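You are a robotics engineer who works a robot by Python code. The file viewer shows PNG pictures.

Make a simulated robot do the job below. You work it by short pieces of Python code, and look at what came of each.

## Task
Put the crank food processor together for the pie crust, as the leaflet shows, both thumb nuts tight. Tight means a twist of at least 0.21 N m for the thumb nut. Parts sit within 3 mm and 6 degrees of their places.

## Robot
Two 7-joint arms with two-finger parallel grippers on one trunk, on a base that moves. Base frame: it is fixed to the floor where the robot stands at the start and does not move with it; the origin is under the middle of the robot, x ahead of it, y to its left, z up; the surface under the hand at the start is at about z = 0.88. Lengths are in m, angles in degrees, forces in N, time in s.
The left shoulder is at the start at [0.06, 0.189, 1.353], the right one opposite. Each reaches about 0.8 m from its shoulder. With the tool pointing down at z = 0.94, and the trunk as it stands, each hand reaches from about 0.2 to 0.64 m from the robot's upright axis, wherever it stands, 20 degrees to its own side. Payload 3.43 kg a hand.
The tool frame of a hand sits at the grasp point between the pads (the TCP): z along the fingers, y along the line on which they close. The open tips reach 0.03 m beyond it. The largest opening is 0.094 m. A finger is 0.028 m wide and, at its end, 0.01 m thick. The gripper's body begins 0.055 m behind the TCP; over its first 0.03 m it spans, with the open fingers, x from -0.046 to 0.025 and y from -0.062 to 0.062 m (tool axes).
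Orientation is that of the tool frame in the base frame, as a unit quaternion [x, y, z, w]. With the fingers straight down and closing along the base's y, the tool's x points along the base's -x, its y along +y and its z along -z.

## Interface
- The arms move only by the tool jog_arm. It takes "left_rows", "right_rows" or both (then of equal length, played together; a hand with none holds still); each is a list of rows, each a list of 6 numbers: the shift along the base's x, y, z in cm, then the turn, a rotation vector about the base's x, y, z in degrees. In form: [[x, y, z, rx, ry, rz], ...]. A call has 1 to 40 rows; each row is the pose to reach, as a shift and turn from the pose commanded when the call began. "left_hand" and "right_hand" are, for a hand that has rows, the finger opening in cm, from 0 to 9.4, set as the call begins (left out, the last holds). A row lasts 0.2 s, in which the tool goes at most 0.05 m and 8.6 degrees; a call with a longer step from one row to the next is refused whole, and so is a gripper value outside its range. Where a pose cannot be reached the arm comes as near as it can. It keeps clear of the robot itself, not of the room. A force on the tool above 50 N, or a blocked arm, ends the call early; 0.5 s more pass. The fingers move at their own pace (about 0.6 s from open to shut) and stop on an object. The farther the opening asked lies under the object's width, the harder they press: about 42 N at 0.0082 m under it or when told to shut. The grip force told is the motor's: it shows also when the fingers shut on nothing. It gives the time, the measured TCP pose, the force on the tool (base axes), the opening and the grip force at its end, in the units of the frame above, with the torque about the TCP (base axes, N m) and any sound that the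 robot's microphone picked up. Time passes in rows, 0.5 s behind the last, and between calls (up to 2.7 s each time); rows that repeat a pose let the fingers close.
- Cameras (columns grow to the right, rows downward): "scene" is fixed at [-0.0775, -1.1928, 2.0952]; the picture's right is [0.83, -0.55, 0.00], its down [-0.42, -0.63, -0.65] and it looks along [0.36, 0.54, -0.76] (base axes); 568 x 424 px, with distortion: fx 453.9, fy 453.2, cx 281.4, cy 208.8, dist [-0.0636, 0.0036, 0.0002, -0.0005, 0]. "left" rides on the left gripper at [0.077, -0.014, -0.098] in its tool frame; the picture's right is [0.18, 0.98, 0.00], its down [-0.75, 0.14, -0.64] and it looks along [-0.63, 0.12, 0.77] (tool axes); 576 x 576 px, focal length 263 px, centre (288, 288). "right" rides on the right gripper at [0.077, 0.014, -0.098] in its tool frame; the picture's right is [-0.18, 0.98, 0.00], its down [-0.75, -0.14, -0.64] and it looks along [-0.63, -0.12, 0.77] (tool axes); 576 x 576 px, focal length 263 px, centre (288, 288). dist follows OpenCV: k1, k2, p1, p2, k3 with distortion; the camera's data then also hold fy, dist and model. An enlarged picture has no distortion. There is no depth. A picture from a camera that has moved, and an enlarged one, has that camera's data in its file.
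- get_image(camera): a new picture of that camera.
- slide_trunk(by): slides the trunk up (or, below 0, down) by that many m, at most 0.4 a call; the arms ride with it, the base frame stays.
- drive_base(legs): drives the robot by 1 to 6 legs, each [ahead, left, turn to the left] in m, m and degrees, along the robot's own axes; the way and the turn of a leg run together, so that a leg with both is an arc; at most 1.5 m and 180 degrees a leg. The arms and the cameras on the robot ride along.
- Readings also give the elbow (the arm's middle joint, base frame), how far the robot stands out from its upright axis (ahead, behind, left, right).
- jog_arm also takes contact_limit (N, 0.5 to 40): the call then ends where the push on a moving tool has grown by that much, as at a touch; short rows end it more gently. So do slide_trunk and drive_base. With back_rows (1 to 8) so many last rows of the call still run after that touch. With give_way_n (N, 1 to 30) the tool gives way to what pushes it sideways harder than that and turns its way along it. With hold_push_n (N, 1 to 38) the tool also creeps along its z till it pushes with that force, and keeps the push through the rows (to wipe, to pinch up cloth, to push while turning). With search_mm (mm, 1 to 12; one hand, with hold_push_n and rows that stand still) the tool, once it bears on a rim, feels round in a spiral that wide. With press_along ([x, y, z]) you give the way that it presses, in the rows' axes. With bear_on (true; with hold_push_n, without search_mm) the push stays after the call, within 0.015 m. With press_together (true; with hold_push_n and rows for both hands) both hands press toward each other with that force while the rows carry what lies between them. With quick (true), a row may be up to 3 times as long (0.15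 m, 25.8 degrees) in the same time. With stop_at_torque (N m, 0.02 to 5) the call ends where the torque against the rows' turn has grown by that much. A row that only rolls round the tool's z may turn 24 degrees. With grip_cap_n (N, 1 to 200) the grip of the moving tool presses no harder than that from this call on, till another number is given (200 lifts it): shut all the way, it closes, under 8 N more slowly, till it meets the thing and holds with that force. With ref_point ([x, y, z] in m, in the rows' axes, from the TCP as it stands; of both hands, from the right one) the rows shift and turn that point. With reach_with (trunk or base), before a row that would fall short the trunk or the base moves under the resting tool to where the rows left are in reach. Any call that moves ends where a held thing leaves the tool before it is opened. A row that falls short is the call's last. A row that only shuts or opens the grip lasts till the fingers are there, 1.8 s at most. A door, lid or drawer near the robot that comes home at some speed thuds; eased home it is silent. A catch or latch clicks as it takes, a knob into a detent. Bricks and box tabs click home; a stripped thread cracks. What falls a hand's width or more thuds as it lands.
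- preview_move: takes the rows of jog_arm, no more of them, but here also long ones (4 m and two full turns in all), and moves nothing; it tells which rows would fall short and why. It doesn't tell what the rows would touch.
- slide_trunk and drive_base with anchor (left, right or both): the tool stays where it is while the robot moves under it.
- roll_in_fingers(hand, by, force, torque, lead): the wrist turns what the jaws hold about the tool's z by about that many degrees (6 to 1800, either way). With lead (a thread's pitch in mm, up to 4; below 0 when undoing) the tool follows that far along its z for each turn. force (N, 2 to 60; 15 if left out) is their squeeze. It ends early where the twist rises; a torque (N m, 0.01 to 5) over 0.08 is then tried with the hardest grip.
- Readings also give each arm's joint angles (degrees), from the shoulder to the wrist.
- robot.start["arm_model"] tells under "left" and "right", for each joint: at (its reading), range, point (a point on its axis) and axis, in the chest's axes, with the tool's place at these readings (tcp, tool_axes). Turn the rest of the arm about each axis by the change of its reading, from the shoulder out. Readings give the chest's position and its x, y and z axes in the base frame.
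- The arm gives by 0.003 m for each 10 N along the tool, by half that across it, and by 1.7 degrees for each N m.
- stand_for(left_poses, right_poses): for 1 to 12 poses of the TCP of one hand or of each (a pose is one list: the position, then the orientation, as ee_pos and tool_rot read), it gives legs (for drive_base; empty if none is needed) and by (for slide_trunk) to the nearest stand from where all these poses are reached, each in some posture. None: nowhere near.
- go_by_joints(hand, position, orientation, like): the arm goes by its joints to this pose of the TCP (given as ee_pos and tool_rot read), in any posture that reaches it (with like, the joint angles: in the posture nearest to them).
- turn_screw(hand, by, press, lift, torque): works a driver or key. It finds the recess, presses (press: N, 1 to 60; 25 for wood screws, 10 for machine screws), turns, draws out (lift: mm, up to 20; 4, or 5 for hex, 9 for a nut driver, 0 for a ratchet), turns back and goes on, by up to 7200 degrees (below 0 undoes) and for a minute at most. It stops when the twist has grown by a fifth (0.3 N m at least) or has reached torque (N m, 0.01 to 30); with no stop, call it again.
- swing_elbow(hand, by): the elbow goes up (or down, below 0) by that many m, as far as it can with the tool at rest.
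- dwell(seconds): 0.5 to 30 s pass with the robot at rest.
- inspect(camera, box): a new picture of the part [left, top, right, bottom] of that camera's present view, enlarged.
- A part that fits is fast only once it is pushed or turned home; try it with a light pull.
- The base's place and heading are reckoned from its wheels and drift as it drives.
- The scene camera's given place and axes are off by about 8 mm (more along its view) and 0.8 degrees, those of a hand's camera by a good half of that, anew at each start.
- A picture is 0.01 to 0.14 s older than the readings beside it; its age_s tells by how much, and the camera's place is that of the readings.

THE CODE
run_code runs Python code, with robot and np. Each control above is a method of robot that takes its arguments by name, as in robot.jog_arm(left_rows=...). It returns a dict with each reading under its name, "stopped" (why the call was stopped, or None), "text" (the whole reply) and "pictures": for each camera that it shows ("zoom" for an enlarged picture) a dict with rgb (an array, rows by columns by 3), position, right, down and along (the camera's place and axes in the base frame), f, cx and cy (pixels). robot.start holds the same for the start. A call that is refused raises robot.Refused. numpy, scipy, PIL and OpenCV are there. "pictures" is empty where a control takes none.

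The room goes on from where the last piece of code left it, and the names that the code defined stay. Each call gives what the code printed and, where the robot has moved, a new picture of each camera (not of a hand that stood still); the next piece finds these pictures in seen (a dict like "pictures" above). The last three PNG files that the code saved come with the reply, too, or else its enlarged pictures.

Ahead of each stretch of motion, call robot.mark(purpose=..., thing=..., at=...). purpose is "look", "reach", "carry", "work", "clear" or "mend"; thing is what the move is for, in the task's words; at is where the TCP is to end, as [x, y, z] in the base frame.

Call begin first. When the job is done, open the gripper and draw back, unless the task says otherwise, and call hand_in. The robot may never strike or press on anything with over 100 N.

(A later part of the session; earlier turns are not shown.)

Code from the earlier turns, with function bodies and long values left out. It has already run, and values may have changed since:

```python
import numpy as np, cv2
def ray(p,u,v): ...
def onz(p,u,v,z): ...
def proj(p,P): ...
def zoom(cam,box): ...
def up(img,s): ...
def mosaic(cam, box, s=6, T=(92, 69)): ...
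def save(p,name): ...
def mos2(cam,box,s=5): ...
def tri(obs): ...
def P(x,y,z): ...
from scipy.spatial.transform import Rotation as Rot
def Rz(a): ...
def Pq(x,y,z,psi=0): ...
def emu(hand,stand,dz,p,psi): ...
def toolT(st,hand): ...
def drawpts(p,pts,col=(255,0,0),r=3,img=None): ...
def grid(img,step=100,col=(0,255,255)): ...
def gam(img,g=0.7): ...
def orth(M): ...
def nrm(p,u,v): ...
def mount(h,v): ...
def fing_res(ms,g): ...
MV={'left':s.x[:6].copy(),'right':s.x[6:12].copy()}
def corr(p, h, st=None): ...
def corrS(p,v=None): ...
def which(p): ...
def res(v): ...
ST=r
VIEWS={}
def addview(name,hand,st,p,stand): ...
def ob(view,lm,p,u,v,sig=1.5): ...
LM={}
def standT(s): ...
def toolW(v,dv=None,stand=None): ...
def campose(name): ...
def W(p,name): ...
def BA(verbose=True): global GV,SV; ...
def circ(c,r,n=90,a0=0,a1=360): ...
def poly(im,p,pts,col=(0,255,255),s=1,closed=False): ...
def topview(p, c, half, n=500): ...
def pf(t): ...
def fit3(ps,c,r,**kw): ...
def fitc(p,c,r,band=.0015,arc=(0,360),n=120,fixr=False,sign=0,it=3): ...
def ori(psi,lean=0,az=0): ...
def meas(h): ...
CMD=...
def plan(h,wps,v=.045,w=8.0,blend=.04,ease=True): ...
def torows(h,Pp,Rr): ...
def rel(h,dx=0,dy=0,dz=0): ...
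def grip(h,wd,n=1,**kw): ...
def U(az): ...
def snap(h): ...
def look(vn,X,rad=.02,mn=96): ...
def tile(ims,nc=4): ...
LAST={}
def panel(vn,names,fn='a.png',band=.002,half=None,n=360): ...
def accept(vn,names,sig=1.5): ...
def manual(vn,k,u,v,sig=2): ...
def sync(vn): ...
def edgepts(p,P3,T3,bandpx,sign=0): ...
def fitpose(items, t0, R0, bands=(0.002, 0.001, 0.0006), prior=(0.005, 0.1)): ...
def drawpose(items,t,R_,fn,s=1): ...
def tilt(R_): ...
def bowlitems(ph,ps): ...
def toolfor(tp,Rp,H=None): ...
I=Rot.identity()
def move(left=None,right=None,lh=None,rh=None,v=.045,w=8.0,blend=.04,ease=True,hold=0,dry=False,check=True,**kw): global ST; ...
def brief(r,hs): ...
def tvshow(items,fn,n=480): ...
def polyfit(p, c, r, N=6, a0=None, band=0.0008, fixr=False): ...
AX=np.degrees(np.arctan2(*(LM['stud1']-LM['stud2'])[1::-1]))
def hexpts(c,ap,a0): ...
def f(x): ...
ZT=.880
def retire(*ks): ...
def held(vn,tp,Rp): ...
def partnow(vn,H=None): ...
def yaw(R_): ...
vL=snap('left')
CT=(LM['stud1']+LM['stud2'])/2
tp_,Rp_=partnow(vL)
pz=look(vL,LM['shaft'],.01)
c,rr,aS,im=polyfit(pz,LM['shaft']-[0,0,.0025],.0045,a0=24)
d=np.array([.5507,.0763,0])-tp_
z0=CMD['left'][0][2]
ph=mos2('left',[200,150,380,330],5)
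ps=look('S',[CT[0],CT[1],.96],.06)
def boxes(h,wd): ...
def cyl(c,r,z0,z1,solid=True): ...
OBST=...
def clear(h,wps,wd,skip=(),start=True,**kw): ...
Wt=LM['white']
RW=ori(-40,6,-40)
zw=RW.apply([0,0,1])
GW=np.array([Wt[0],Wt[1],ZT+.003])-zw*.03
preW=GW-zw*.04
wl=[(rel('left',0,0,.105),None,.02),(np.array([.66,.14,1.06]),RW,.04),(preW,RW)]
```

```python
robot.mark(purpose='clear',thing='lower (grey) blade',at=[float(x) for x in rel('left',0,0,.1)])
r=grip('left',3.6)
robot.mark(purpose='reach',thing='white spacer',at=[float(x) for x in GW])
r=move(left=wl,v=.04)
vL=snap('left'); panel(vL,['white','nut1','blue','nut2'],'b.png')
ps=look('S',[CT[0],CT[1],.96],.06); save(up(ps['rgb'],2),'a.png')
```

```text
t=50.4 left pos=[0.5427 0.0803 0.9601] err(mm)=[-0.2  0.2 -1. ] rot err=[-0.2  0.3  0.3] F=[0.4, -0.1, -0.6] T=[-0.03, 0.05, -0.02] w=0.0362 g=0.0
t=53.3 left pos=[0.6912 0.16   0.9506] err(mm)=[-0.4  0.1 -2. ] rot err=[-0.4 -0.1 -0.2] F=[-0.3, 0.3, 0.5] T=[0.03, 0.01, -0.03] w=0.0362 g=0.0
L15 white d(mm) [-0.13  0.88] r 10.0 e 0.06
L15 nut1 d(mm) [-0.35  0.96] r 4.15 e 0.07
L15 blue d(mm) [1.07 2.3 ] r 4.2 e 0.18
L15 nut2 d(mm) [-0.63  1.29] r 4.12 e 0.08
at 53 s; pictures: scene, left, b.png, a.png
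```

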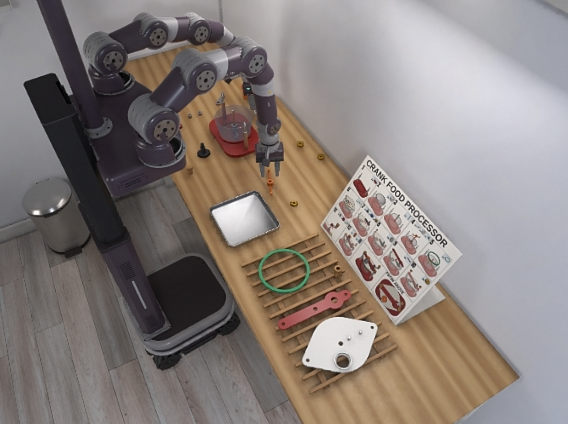

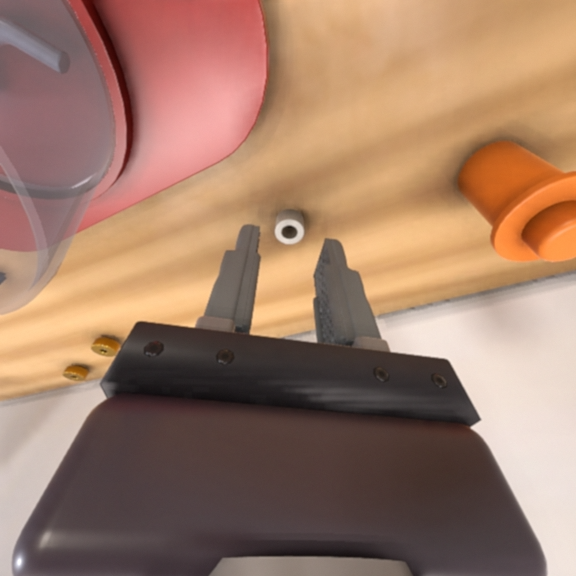

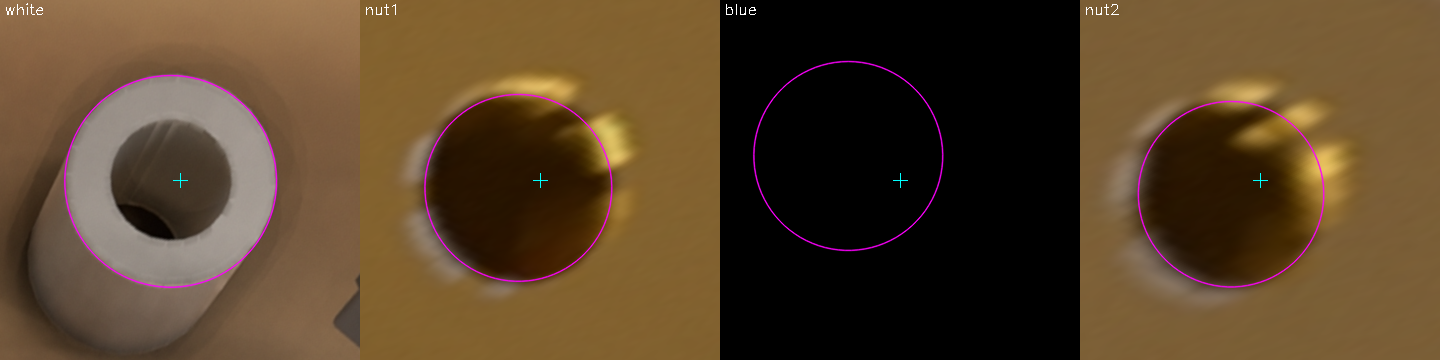

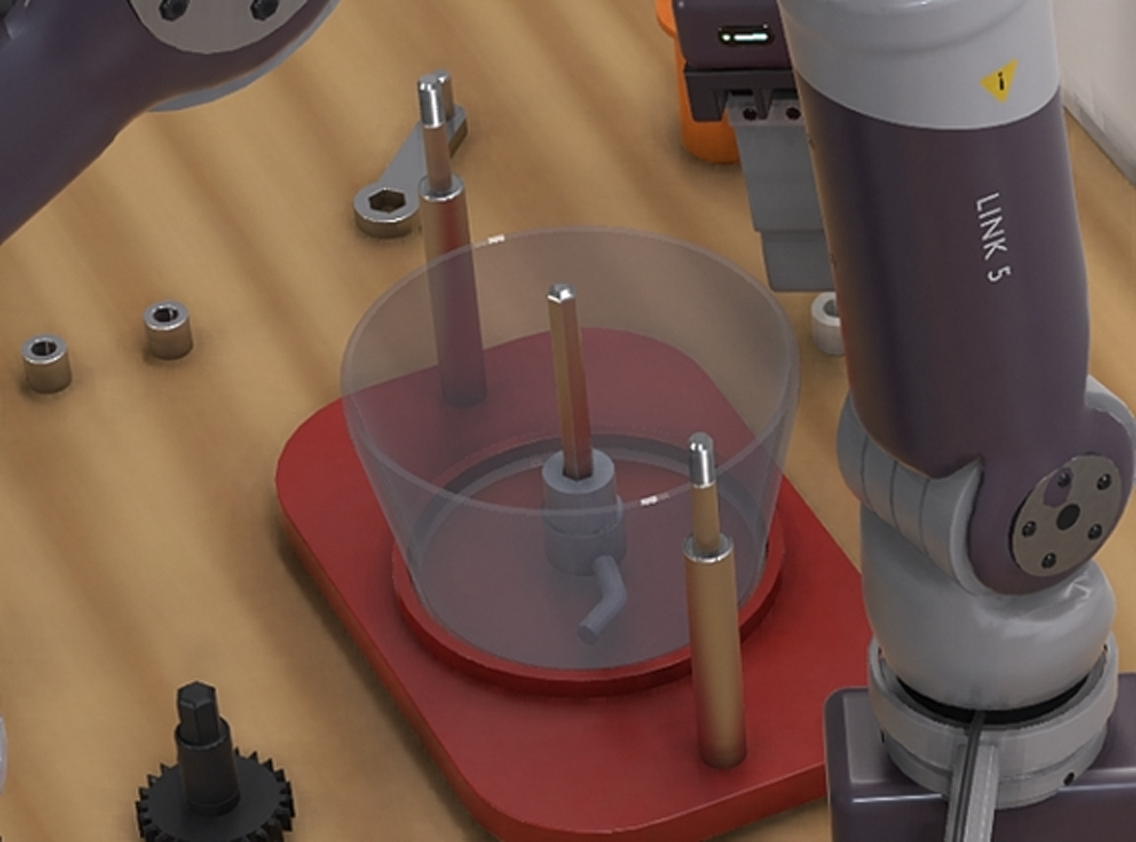

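```python
def psync(vn,k=.6):
    h=VIEWS[vn]['hand']; t,Rm=toolW(VIEWS[vn]); d=t-CMD[h][0]; a=(Rot.from_matrix(Rm)*CMD[h][1].inv()).as_rotvec()
    print('err',h,np.round(d*1000,2),np.round(np.degrees(a),2)); CMD[h]=(CMD[h][0]+k*d,Rot.from_rotvec(a*k)*CMD[h][1])
accept(vL,['white'],1); accept(vL,['nut1','nut2'],2); BA(False); psync(vL)
Wt=LM['white']; GW=np.array([Wt[0],Wt[1],ZT+.0035])-zw*.03
r=move(left=[(GW,RW)],v=.02); r=grip('left',0)
vL=snap('left'); panel(vL,['white','nut1','nut2'],'b.png')
```

```text
err left [-0.9   0.16 -1.64] [-0.35 -0.15 -0.09]
t=54.5 left pos=[0.6961 0.1565 0.9124] err(mm)=[ 1.2 -0.9 -0.9] rot err=[-0.  0.  0.] F=[-0.6, -0.2, -0.1] T=[0.02, -0.01, -0.02] w=0.0362 g=0.0
t=55.4 left pos=[0.6966 0.157  0.913 ] err(mm)=[ 1.7 -0.4 -0.3] rot err=[0.  0.1 0. ] F=[0.7, -0.8, 0.9] T=[-0.02, 0.05, 0.03] w=0.0176 g=42.0
L16 white d(mm) [-0.34  0.67] r 9.93 e 0.03
L16 nut1 d(mm) [-0.02  0.99] r 4.17 e 0.06
L16 nut2 d(mm) [-0.14  1.86] r 4.22 e 0.11
at 55 s; pictures: scene, left, b.png
```

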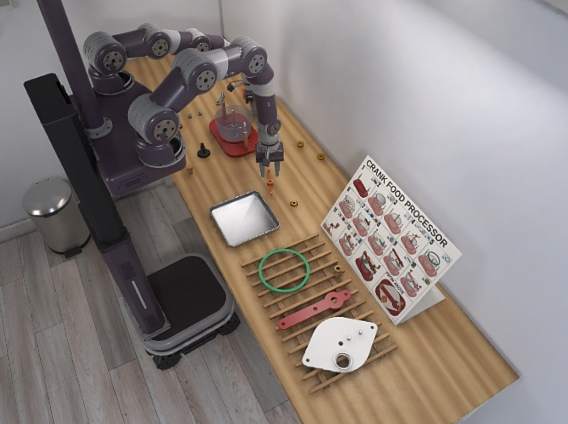

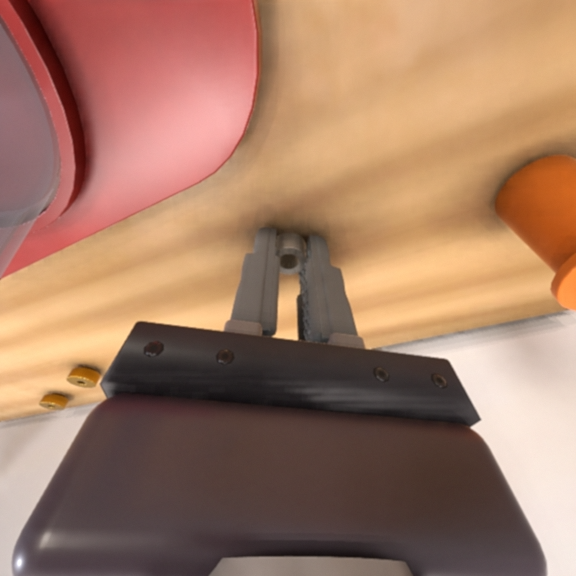

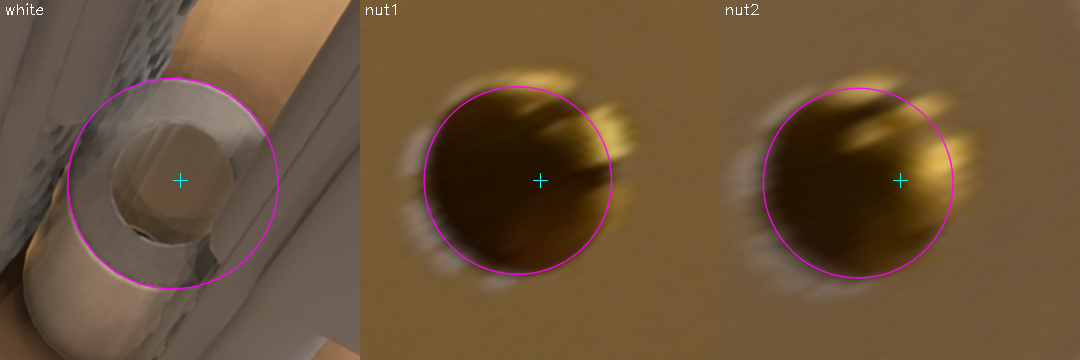

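```python
def seen_at(vn,k,z=None):
    p,c,tv=LAST[(vn,k)]; u,v=proj(p,c)[0]; return onz(W(p,vn),u,v,LM[k][2] if z is None else z)
accept(vL,['nut1','nut2'],2); BA(False); psync(vL)
HELD=held(vL,seen_at(vL,'white'),I); print(HELD[0]); retire('white'); REF=zoom('left',[240,190,336,286])
retire('shaft')
tp,Rp=toolfor([CT[0],CT[1],1.0135+.0134+.016],I)
wps=[(rel('left',0,0,.12),None,.04),(tp+[.07,.04,.012],Rp,.04),(tp,Rp)]
clear('left',wps,.02)
robot.mark(purpose='carry',thing='white spacer',at=[float(x) for x in tp-[0,0,.092]])
r=move(left=wps,v=.04)
vL=snap('left'); panel(vL,['sh1','stud1','blue','shaft','nut1','nut2','crankhex','stud2'],'b.png')
NOW=zoom('left',[240,190,336,286]); save(np.hstack([gam(REF['rgb']),gam(NOW['rgb'])]),'a.png')
ps=look('S',[CT[0],CT[1],1.0],.06); save(up(ps['rgb'],2)[200:600,350:850],'c.png')
```

```text
err left [ 0.71 -0.4  -0.58] [ 0.04  0.08 -0.04]
[ 0.0003 -0.      0.0198]
clearance {'post2': (24, 'cam', 0.0), 'bowl': (19, 'body', 0.0), 'shaft': (19, 'f2', 0.94)}
t=57.7 left pos=[0.5486 0.0779 1.0644] err(mm)=[-1.   0.   1.8] rot err=[-0.   0.1  0.1] F=[-0.5, 0.3, -0.2] T=[0.0, 0.01, 0.04] w=0.0176 g=41.9
L17 sh1 d(mm) [-0.49 -0.63] r 7.63 e 0.06
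L17 stud1 d(mm) [-0.37 -0.58] r 3.0 e 0.01
L17 blue d(mm) [-0.57 -0.74] r 4.14 e 0.06
L17 shaft d(mm) [-1.47  1.54] r 4.53 e 0.06
L17 nut1 d(mm) [-2.05 -0.85] r 4.62 e 0.18
L17 nut2 d(mm) [-0.16 -0.97] r 4.4 e 0.26
L17 crankhex d(mm) [-0.8  -0.53] r 12.19 e 0.06
L17 stud2 d(mm) [-0.59  0.04] r 2.98 e 0.03
at 58 s; pictures: scene, left, b.png, a.png, c.png
```

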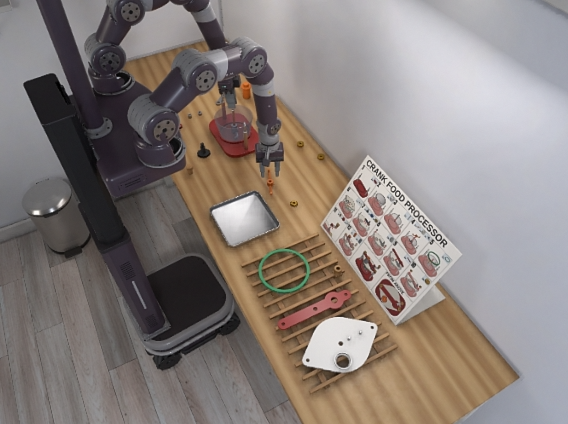

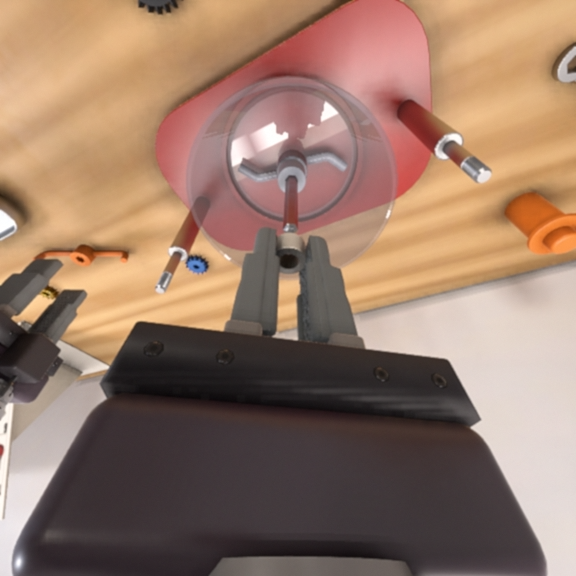

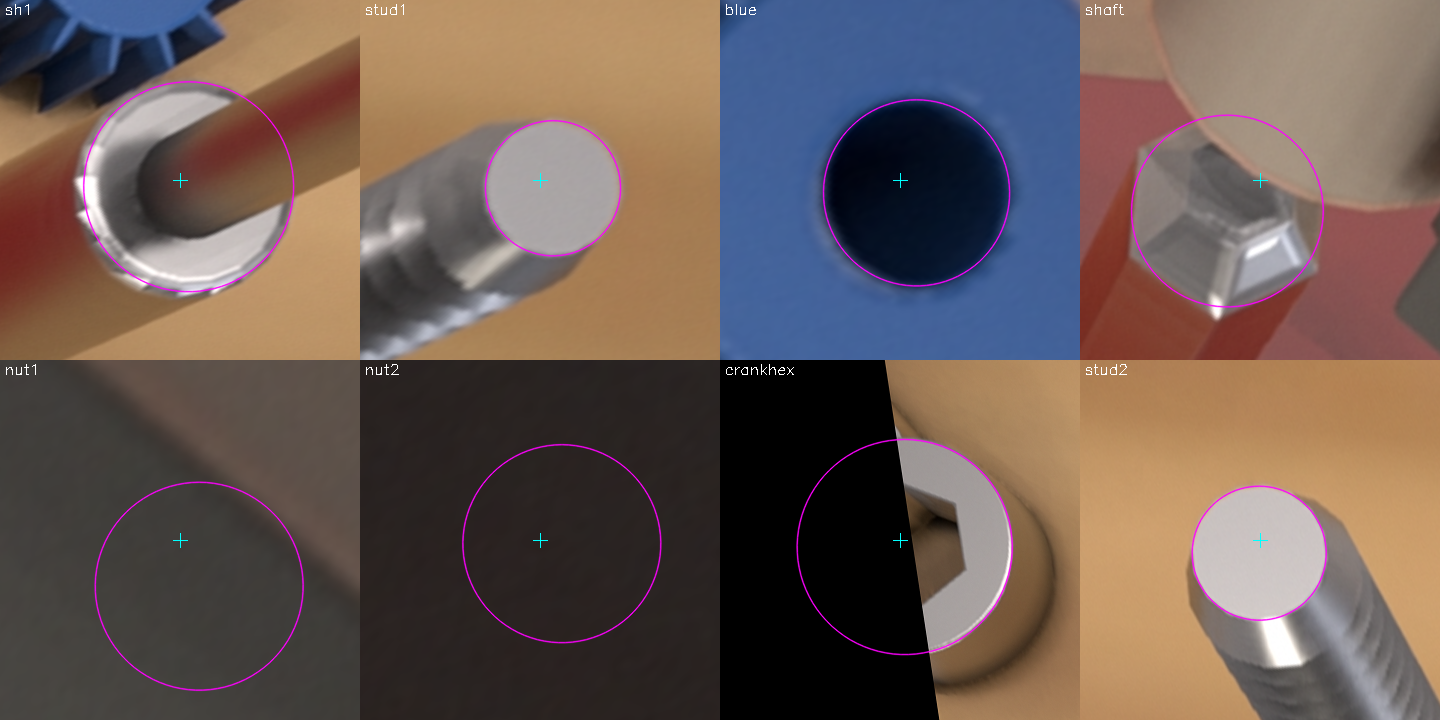

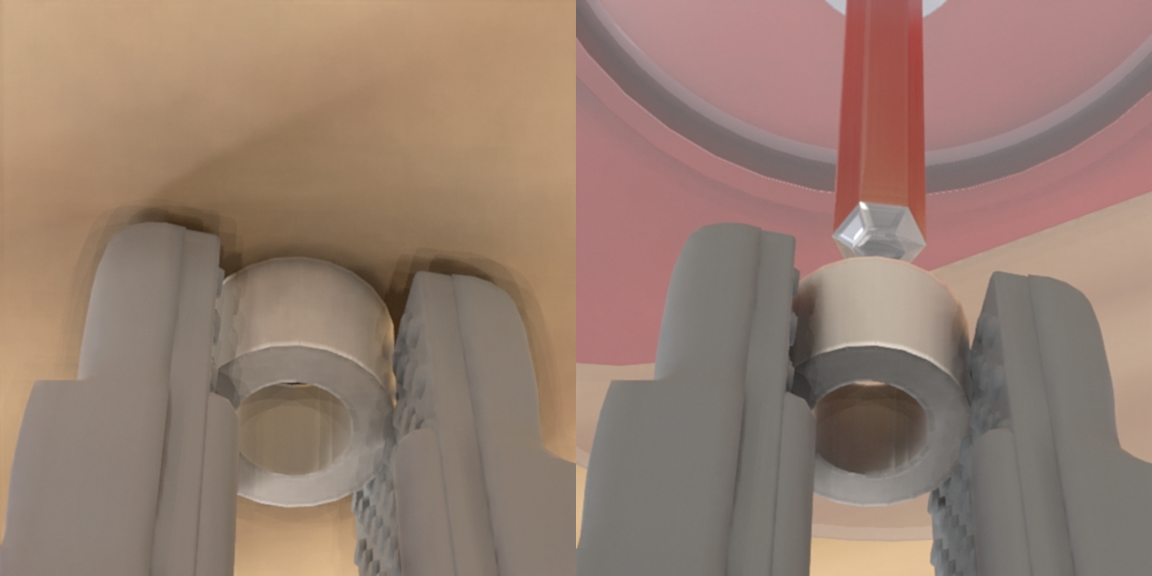

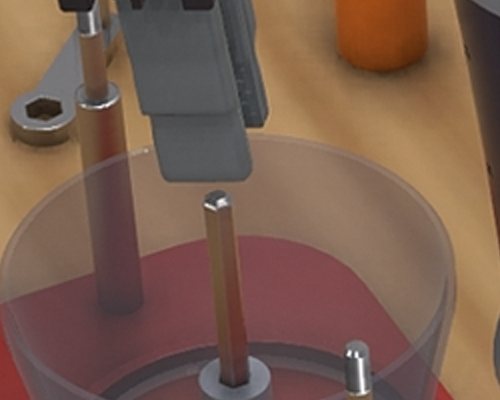

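```python
accept(vL,['stud1','stud2','blue'],1.0); accept(vL,['sh1','crankhex'],3); BA(False)
def tvpt(vn,k,u,v,z):
    p,c,tv=LAST[(vn,k)]; n=tv['rgb'].shape[0]; X=onz(tv,u%n,v%n,tv['position'][2]-1); a,b=proj(p,X)[0]; return onz(W(p,vn),a,b,z)
s1=tvpt(vL,'shaft',1238,186,1.0135)
pz=look(vL,s1,.01); c,rr,aS,im=polyfit(pz,s1-[0,0,.0022],.0045,a0=24); print(s1,c,rr,aS,onz(W(ps,'S'),(350+218)/2,(200+198)/2,1.0135))
tp_,Rp_=partnow(vL); print('part',tp_,tilt(Rp_))
d=(s1+c)/2-tp_; z0=CMD['left'][0][2]; print(d)
r=move(left=[(rel('left',d[0],d[1],-.008),None,.003),(rel('left',d[0],d[1],.9485-tp_[2]),None)],v=.006,contact_limit=5)
print('top now',tp_[2]-(z0-CMD['left'][0][2]))
ph=mos2('left',[200,150,380,330],4); ps=look('S',[CT[0],CT[1],.96],.06)
save(np.hstack([gam(ph['rgb'])[:700],up(ps['rgb'],2)[100:800,250:900]]),'a.png')
```

```text
[0.5508 0.0773 1.0135] [0.5508 0.0771 1.0113] 0.004535313748740604 24.905250386094675 [0.55   0.0768 1.0135]
part [0.5499 0.0769 1.0443] [-0.02 -0.04]
[ 0.0009  0.0003 -0.0319]
t=62.3 left pos=[0.5498 0.0772 0.9746] err(mm)=[-0.7 -1.  -0. ] rot err=[-0.   0.1  0.1] F=[-0.4, 0.2, -0.1] T=[0.0, 0.01, 0.03] w=0.0176 g=41.8
  stopped in row 18 (left hand): the force on the tool changed by as much as was asked; the commanded pose now lies on the row's line, as far along as the tool got
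top now 0.9563056161751513
at 62 s; pictures: scene, left, a.png
```

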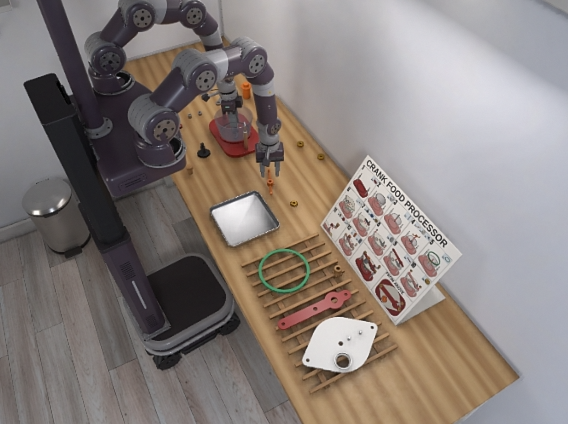

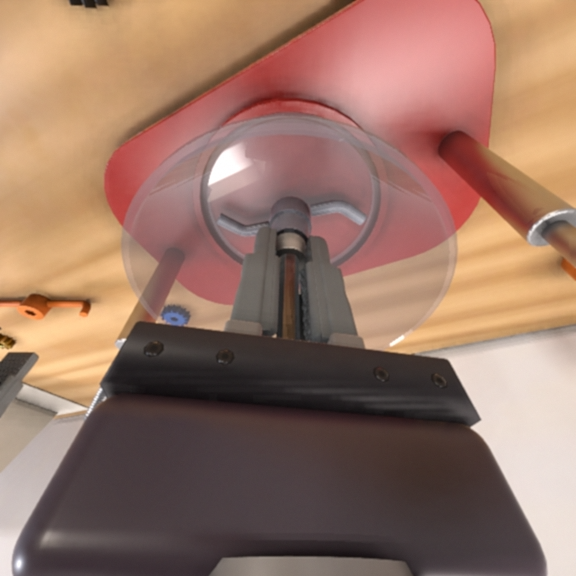

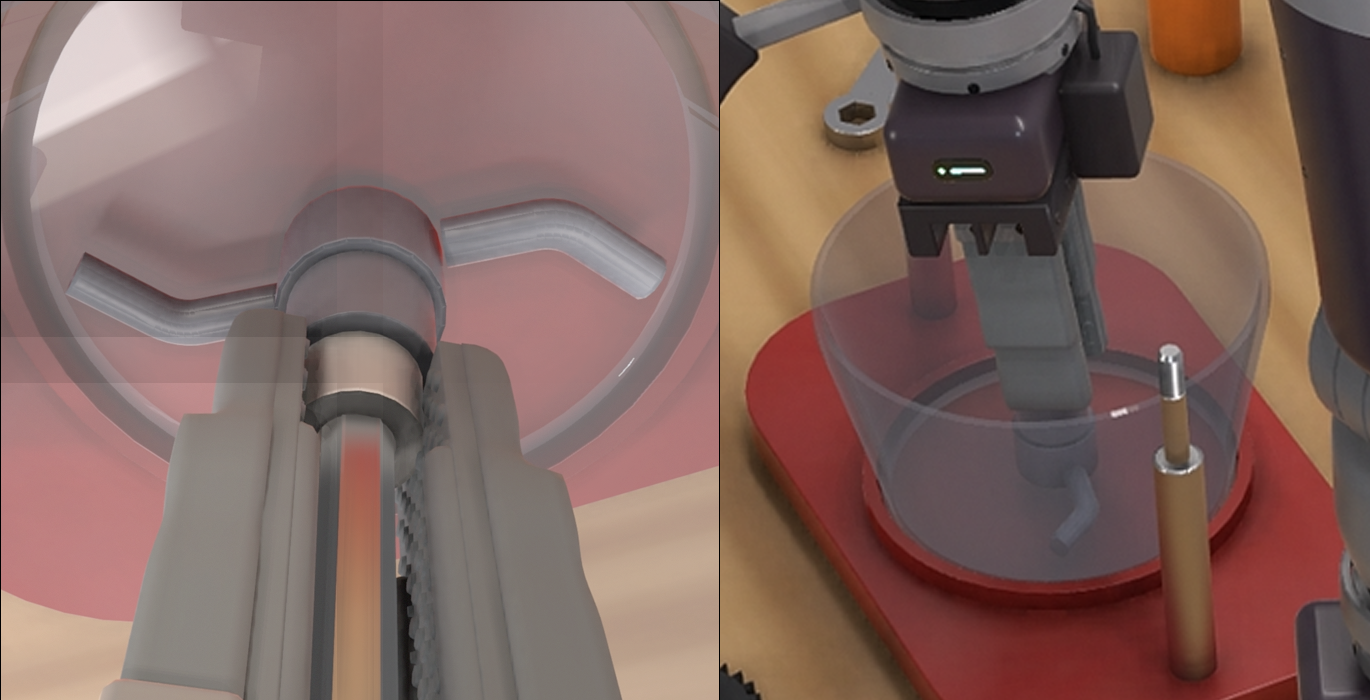

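```python
robot.mark(purpose='clear',thing='white spacer',at=[.43,.33,1.16])
r=grip('left',3.4)
O=LM['orange']; aO=np.degrees(np.arctan2(*(LM['orange_tip']-LM['orange_tip2'])[1::-1])); print(O,aO)
GO=np.array([O[0],O[1],ZT+.0335]); RO=ori(aO)
wl=[(rel('left',0,0,.11),None,.03),(np.array([.43,.33,1.16]),ori(-64,15,-64))]
clear('left',wl,.034)
robot.mark(purpose='reach',thing='upper (orange) blade',at=[float(x) for x in GO])
mid=(CMD['right'][0]+GO)/2
pl=plan('left',wl,.04); 
r=move(left=wl,right=[(GO,RO)],v=.04) if False else None
# both hands in one call, the right one at a slower pace
PL=plan('left',wl,.04); PR=plan('right',[(GO,RO)],.012)
def both(PL,PR,**kw):
    global ST
    a,b=torows('left',*PL),torows('right',*PR); n=max(len(a),len(b)); F=lambda x:[[float(c) for c in q] for q in x+[x[-1]]*(n-len(x))]
    t=robot.preview_move(left_rows=F(a),right_rows=F(b))['text']
    if 'would fall short: row' in t: raise Exception(t)
    ST=r=robot.jog_arm(left_rows=F(a),right_rows=F(b),**kw)
    CMD['left']=(PL[0][-1].copy(),PL[1][-1]); CMD['right']=(PR[0][-1].copy(),PR[1][-1]); brief(r,['left','right']); return r
r=both(PL,PR)
r=grip('right',0)
vR=snap('right'); panel(vR,['orange','orange_tip2','gold','nut2'],'b.png')
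ps=look('S',[CT[0],CT[1],.96],.06); save(up(ps['rgb'],2),'a.png')
```

```text
t=62.9 left pos=[0.5523 0.0777 0.9733] err(mm)=[ 1.8 -0.5 -1.3] rot err=[ 0.1  0.  -0. ] F=[0.5, -0.3, -0.8] T=[0.01, 0.01, -0.01] w=0.0341 g=0.0
[ 0.5247 -0.2265  0.8968] 61.68459167915012
clearance {'post1': (31, 'body', 0.0), 'post2': (31, 'body', 0.0), 'bowl': (31, 'F1', 0.0), 'shaft': (9, 'F2', 0.0)}
t=66.1 left pos=[0.4294 0.3308 1.1597] err(mm)=[-0.6  0.8 -0.3] rot err=[ 0.1 -0.1  0.2] F=[0.2, -0.3, -0.1] T=[-0.01, -0.01, -0.02] w=0.0341 g=0.2
 right pos=[ 0.5246 -0.2257  0.9142] err(mm)=[-0.1  0.8  0.7] rot err=[ 0.1 -0.1 -0.2] F=[-0.9, -0.6, 0.1] T=[0.0, -0.02, -0.01] w=0.0401 g=0.1
t=66.7 right pos=[ 0.5242 -0.226   0.9123] err(mm)=[-0.5  0.5 -1.2] rot err=[ 0.   0.  -0.2] F=[0.1, 0.0, -0.5] T=[0.02, 0.03, -0.03] w=0.0226 g=42.1
R18 orange d(mm) [-0.16 -0.41] r 11.88 e 0.06
R18 orange_tip2 d(mm) [-0.2  -0.23] r 3.7 e 0.08
R18 gold d(mm) [-0.67  0.06] r 9.26 e 0.04
R18 nut2 d(mm) [-0.76 -1.68] r 6.94 e 0.12
at 67 s; pictures: scene, right, left, b.png, a.png
```

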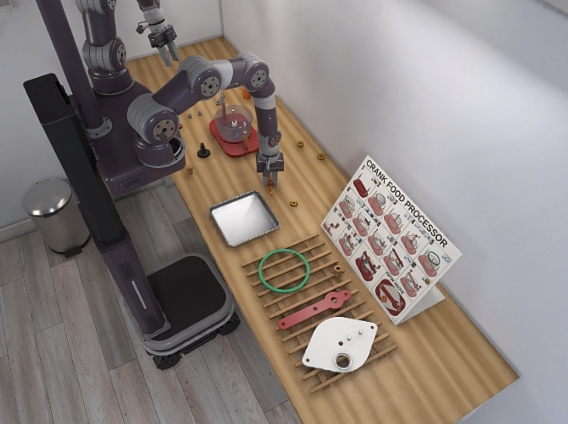

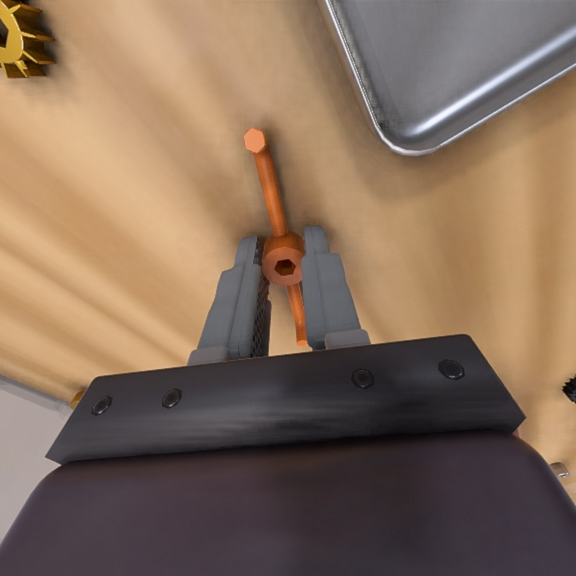

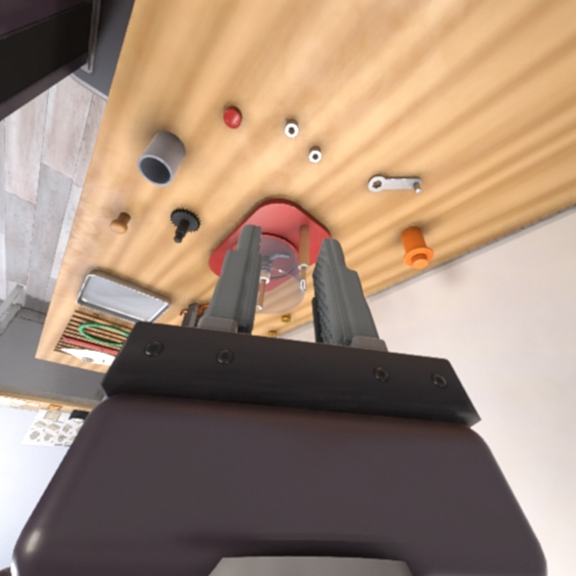

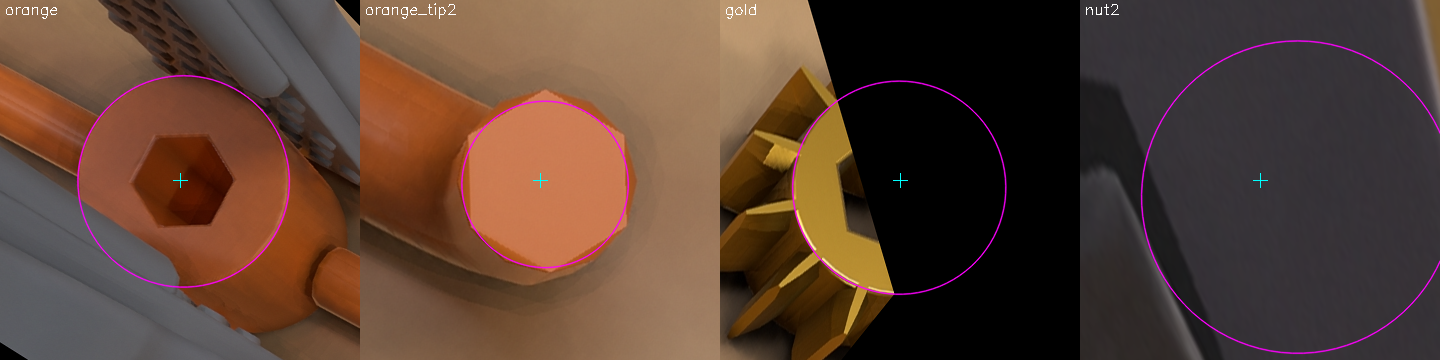

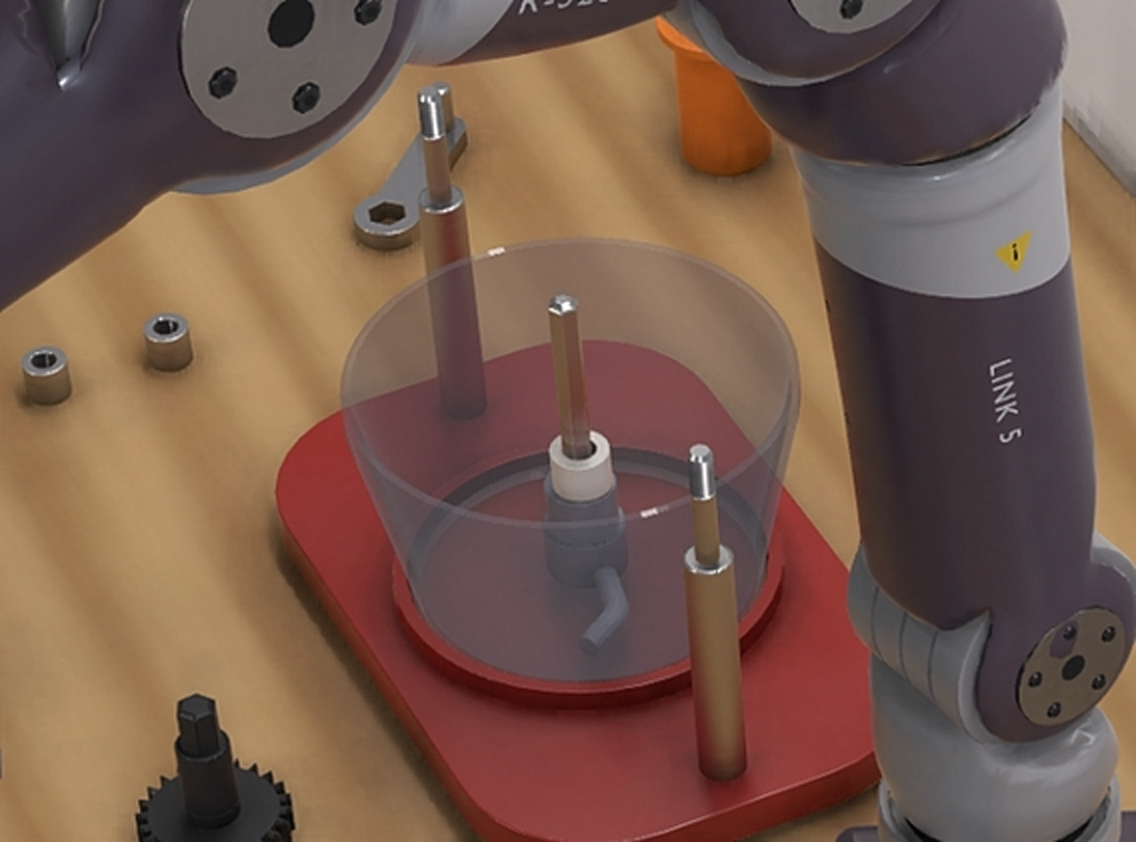

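```python
accept(vR,['orange_tip2'],2); accept(vR,['gold'],4); BA(False); psync(vR)
c=seen_at(vR,'orange'); c,rr,aH,im=polyfit(look(vR,c,.015),c,.0049,a0=1.7); print(c,rr,aH)
HELD=held(vR,c,Rz(aH+60)); print(HELD[0]); retire('orange','orange_tip','orange_tip2'); REF=zoom('right',[240,190,336,286])
tp,Rp=toolfor([CT[0],CT[1],1.0135+.0168+.018],Rz(AX+60))
wps=[(rel('right',0,0,.07),None,.03),(np.array([.52,-.12,1.088]),ori(10),.06),(tp+[-.005,-.03,.022],Rp,.02),(tp,Rp)]
robot.mark(purpose='carry',thing='upper (orange) blade',at=[float(x) for x in tp-[0,0,.078]])
Pp,Rr=plan('right',wps,.01,2,ease=False)
print('blade to stud',min(np.linalg.norm((p+R_.apply([x,0,.033]))-[*LM['stud1'][:2],min(1.028,p[2]-.033)]) for p,R_ in zip(Pp,Rr) for x in np.linspace(-.063,.063,9)))
r=move(right=wps,v=.04)
vR=snap('right'); panel(vR,['sh1','stud1','blue','shaft','nut1','nut2','gold','stud2'],'b.png')
NOW=zoom('right',[240,190,336,286]); save(np.hstack([gam(REF['rgb']),gam(NOW['rgb'])]),'a.png')
```

```text
err right [ 0.22  0.08 -0.43] [ 0.03  0.01 -0.14]
[ 0.5249 -0.2265  0.8967] 0.00497374926196394 1.7162197697435158
[0.0001 0.     0.0164]
blade to stud 0.027440375185786334
t=70.6 right pos=[0.5487 0.0768 1.0628] err(mm)=[-2.3  0.2 -1.9] rot err=[-0.   0.   0.1] F=[-0.2, -0.4, -0.3] T=[0.0, -0.04, 0.01] w=0.0226 g=41.8
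R19 sh1 d(mm) [-0.1  -1.22] r 7.62 e 0.08
R19 stud1 d(mm) [-0.19 -1.06] r 2.98 e 0.03
R19 blue d(mm) [-1.68  0.93] r 4.24 e 0.18
R19 shaft d(mm) [-2.1   0.31] r 4.79 e 0.12
R19 nut1 d(mm) [ 0.14 -0.86] r 4.23 e 0.07
R19 nut2 d(mm) [-0.82 -2.58] r 4.28 e 0.26
R19 gold d(mm) [0.43 0.69] r 9.41 e 0.09
R19 stud2 d(mm) [-0.37 -1.12] r 2.99 e 0.02
at 71 s; pictures: scene, right, b.png, a.png
```

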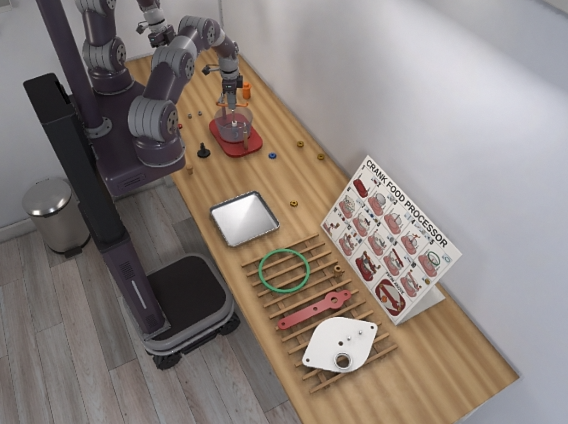

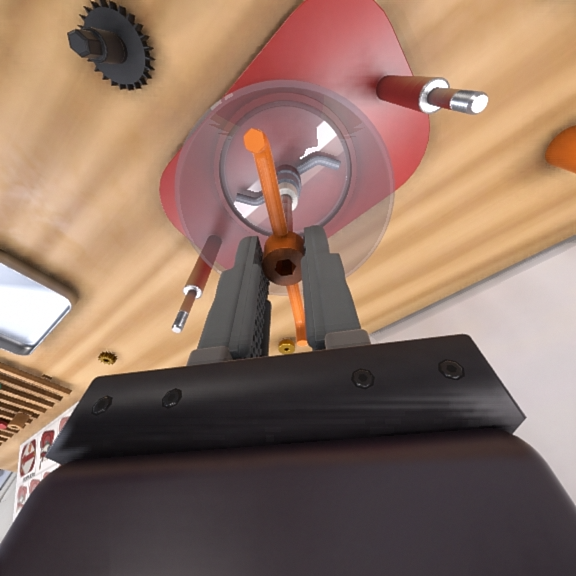

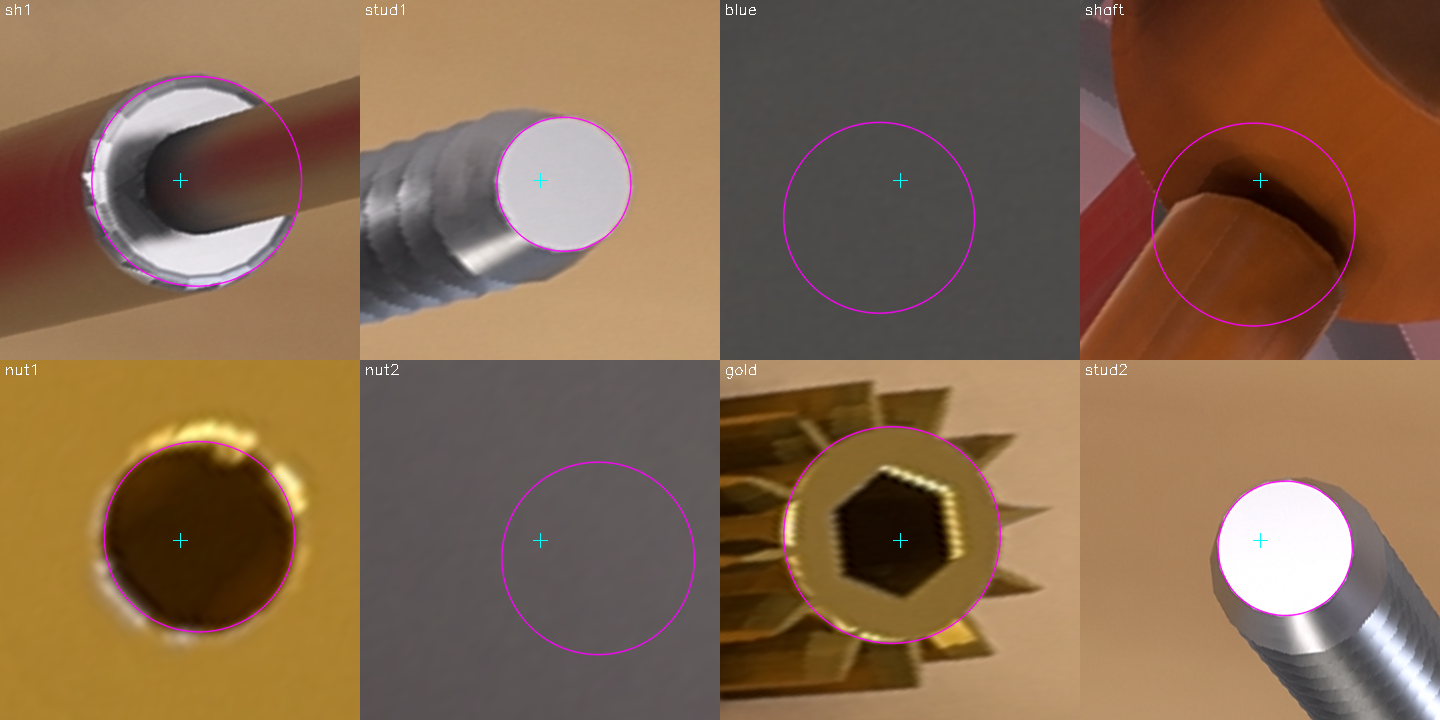

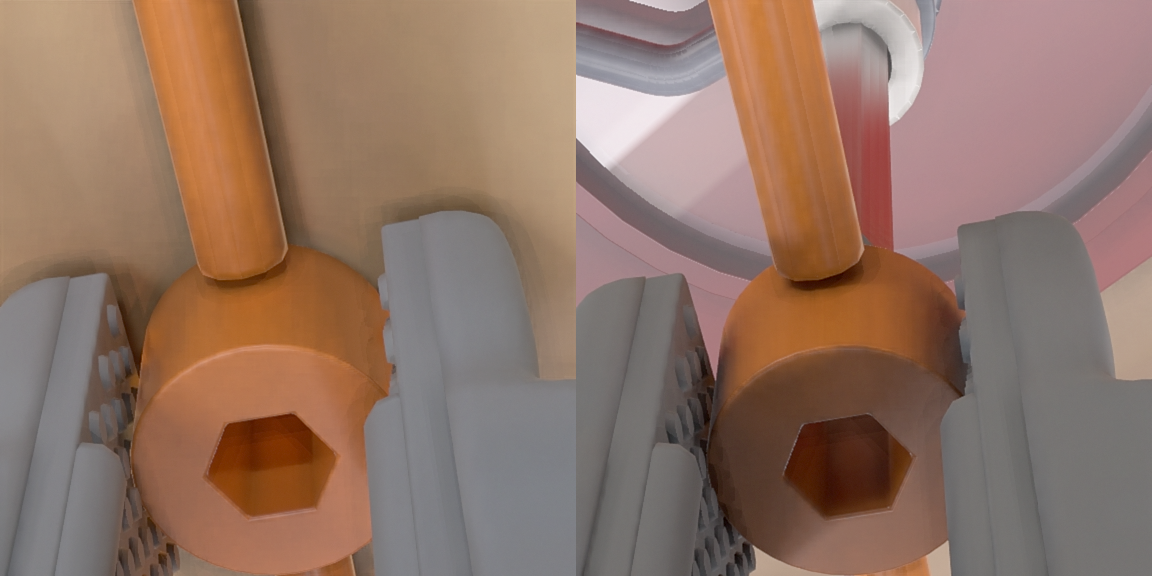

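```python
accept(vR,['stud1','stud2','nut1'],1.0); accept(vR,['sh1','gold'],3)
vLp=snap('left'); panel(vLp,['sp1','sp2','tube','crankhex','stud2','sh2','biggear','shaft'],'b.png')
pl_=look(vLp,[CT[0],CT[1],1.02],.02); ps=look('S',[CT[0],CT[1],1.0],.06)
save(np.hstack([up(pl_['rgb'][188:388,188:388],3),up(ps['rgb'][100:250,210:360],4)]),'a.png')
```

```text
L20 sp1 d(mm) [-0.22  0.33] r 7.39 e 0.06
L20 sp2 d(mm) [-0.28  0.36] r 7.47 e 0.06
L20 tube d(mm) [0.1  0.33] r 20.89 e 0.06
L20 crankhex d(mm) [-0.32  0.4 ] r 12.34 e 0.06
L20 stud2 d(mm) [-0.41 -0.03] r 3.0 e 0.01
L20 sh2 d(mm) [-0.41 -0.01] r 7.77 e 0.12
L20 biggear d(mm) [-0.49 -0.4 ] r 4.7 e 0.14
L20 shaft d(mm) [-2.03  2.64] r 4.98 e 0.22
at 71 s; pictures: b.png, a.png
```

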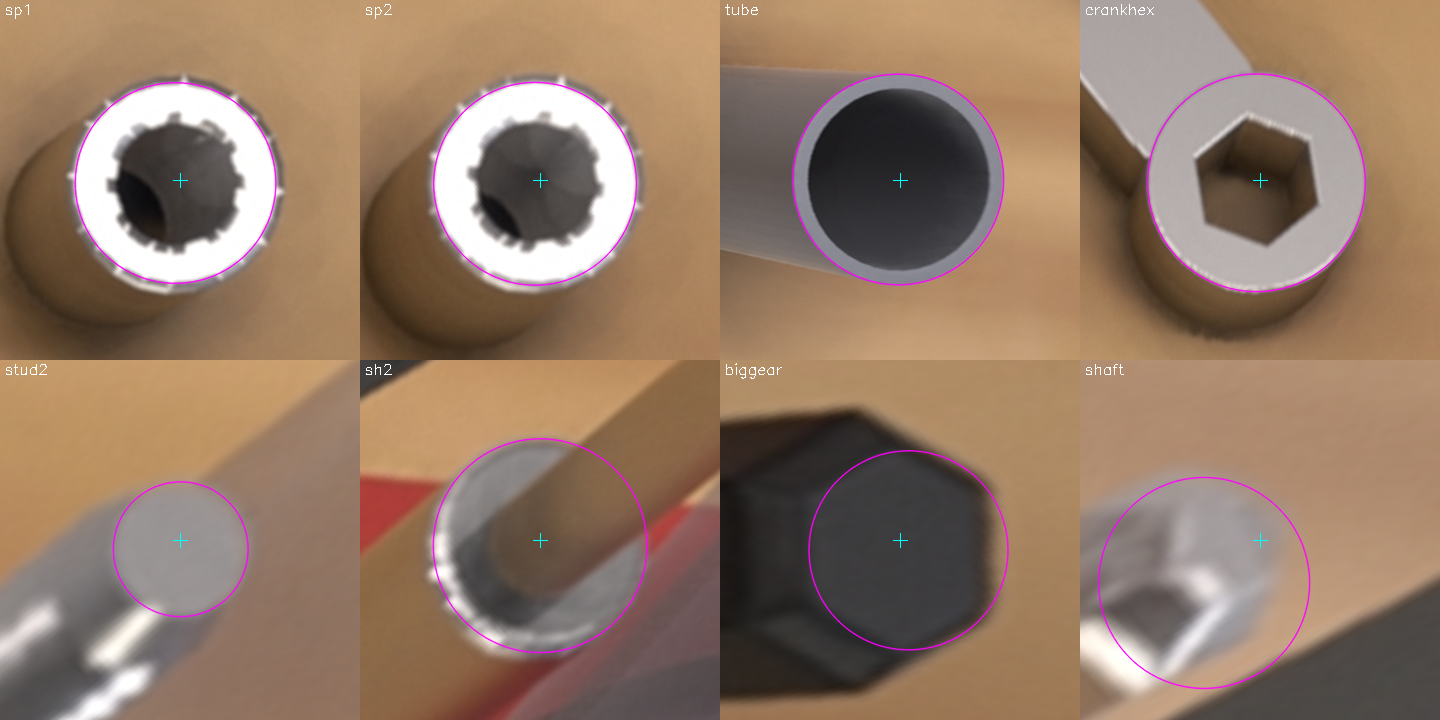

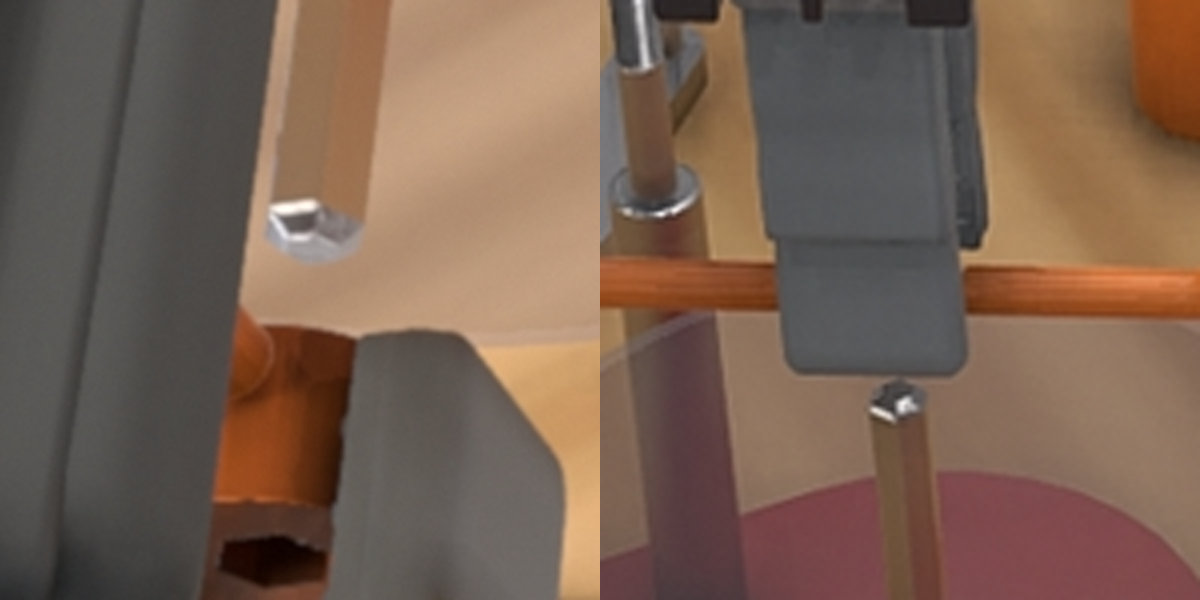

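```python
accept(vLp,['sp1','sp2','tube','crankhex','stud2'],1.2); manual(vLp,'biggear',912,550); BA()
X,e=tri([(W(pl_,vLp),188+314/3,188+249/3),(W(ps,'S'),210+(896-600)/4,100+392/4)]); print('shaft',X,e,tvpt(vLp,'shaft',1225,530,1.0135))
tp_,Rp_=partnow(vR); print('part',tp_,tilt(Rp_),yaw(Rp_),VIEWS[vR]['dv']*1000)
```

```text
rms 0.6 worst [('S', 'stud2', 3.0), ('R1', 'holder', 1.9), ('R1', 'old_shafttop', 1.9), ('L0', 'old14_greyblade', 1.8)]
left [ 0.0838 -0.0166 -0.1043] [-0.2515  0.211  -0.2662]
right [ 0.0762  0.015  -0.0943] [ 0.5258  0.3144 -0.03  ]
stands {0: array([ 0.0007, -0.0005, -0.001 ]), 1: array([0., 0., 0.])} tip [0.0137 0.0007 0.0001]
shaft [0.5505 0.0774 1.0138] [np.float64(0.2), np.float64(0.2)] [0.5514 0.0766 1.0135]
part [0.5507 0.0776 1.0465] [-0.01  0.08] -34.98054166207476 [ 0.1388  0.9466  0.0395 -0.1517  0.3501 -0.626 ]
at 71 s; pictures: none, as the robot has not moved
```

```python
d=np.array([.5509,.0772,0])-tp_; z0=CMD['right'][0][2]
r=move(right=[(rel('right',d[0],d[1],-.008),None,.003),(rel('right',d[0],d[1],.968-tp_[2]),None)],v=.006,contact_limit=5)
print('top now',tp_[2]-(z0-CMD['right'][0][2]))
ph=mos2('right',[200,110,380,330],3.5); pl_=look(vLp,[CT[0],CT[1],.965],.05)
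save(tile([gam(ph['rgb']),pl_['rgb']],2),'a.png')
```

```text
t=74.7 right pos=[0.5515 0.0762 0.9866] err(mm)=[ 0.3 -0.1  0. ] rot err=[-0.1  0.1  0.1] F=[0.8, 0.0, 0.6] T=[0.03, 0.0, -0.03] w=0.0226 g=42.1
  stopped in row 15 (right hand): the force on the tool changed by as much as was asked; the commanded pose now lies on the row's line, as far along as the tool got
top now 0.9683782600364468
at 75 s; pictures: scene, right, a.png
```

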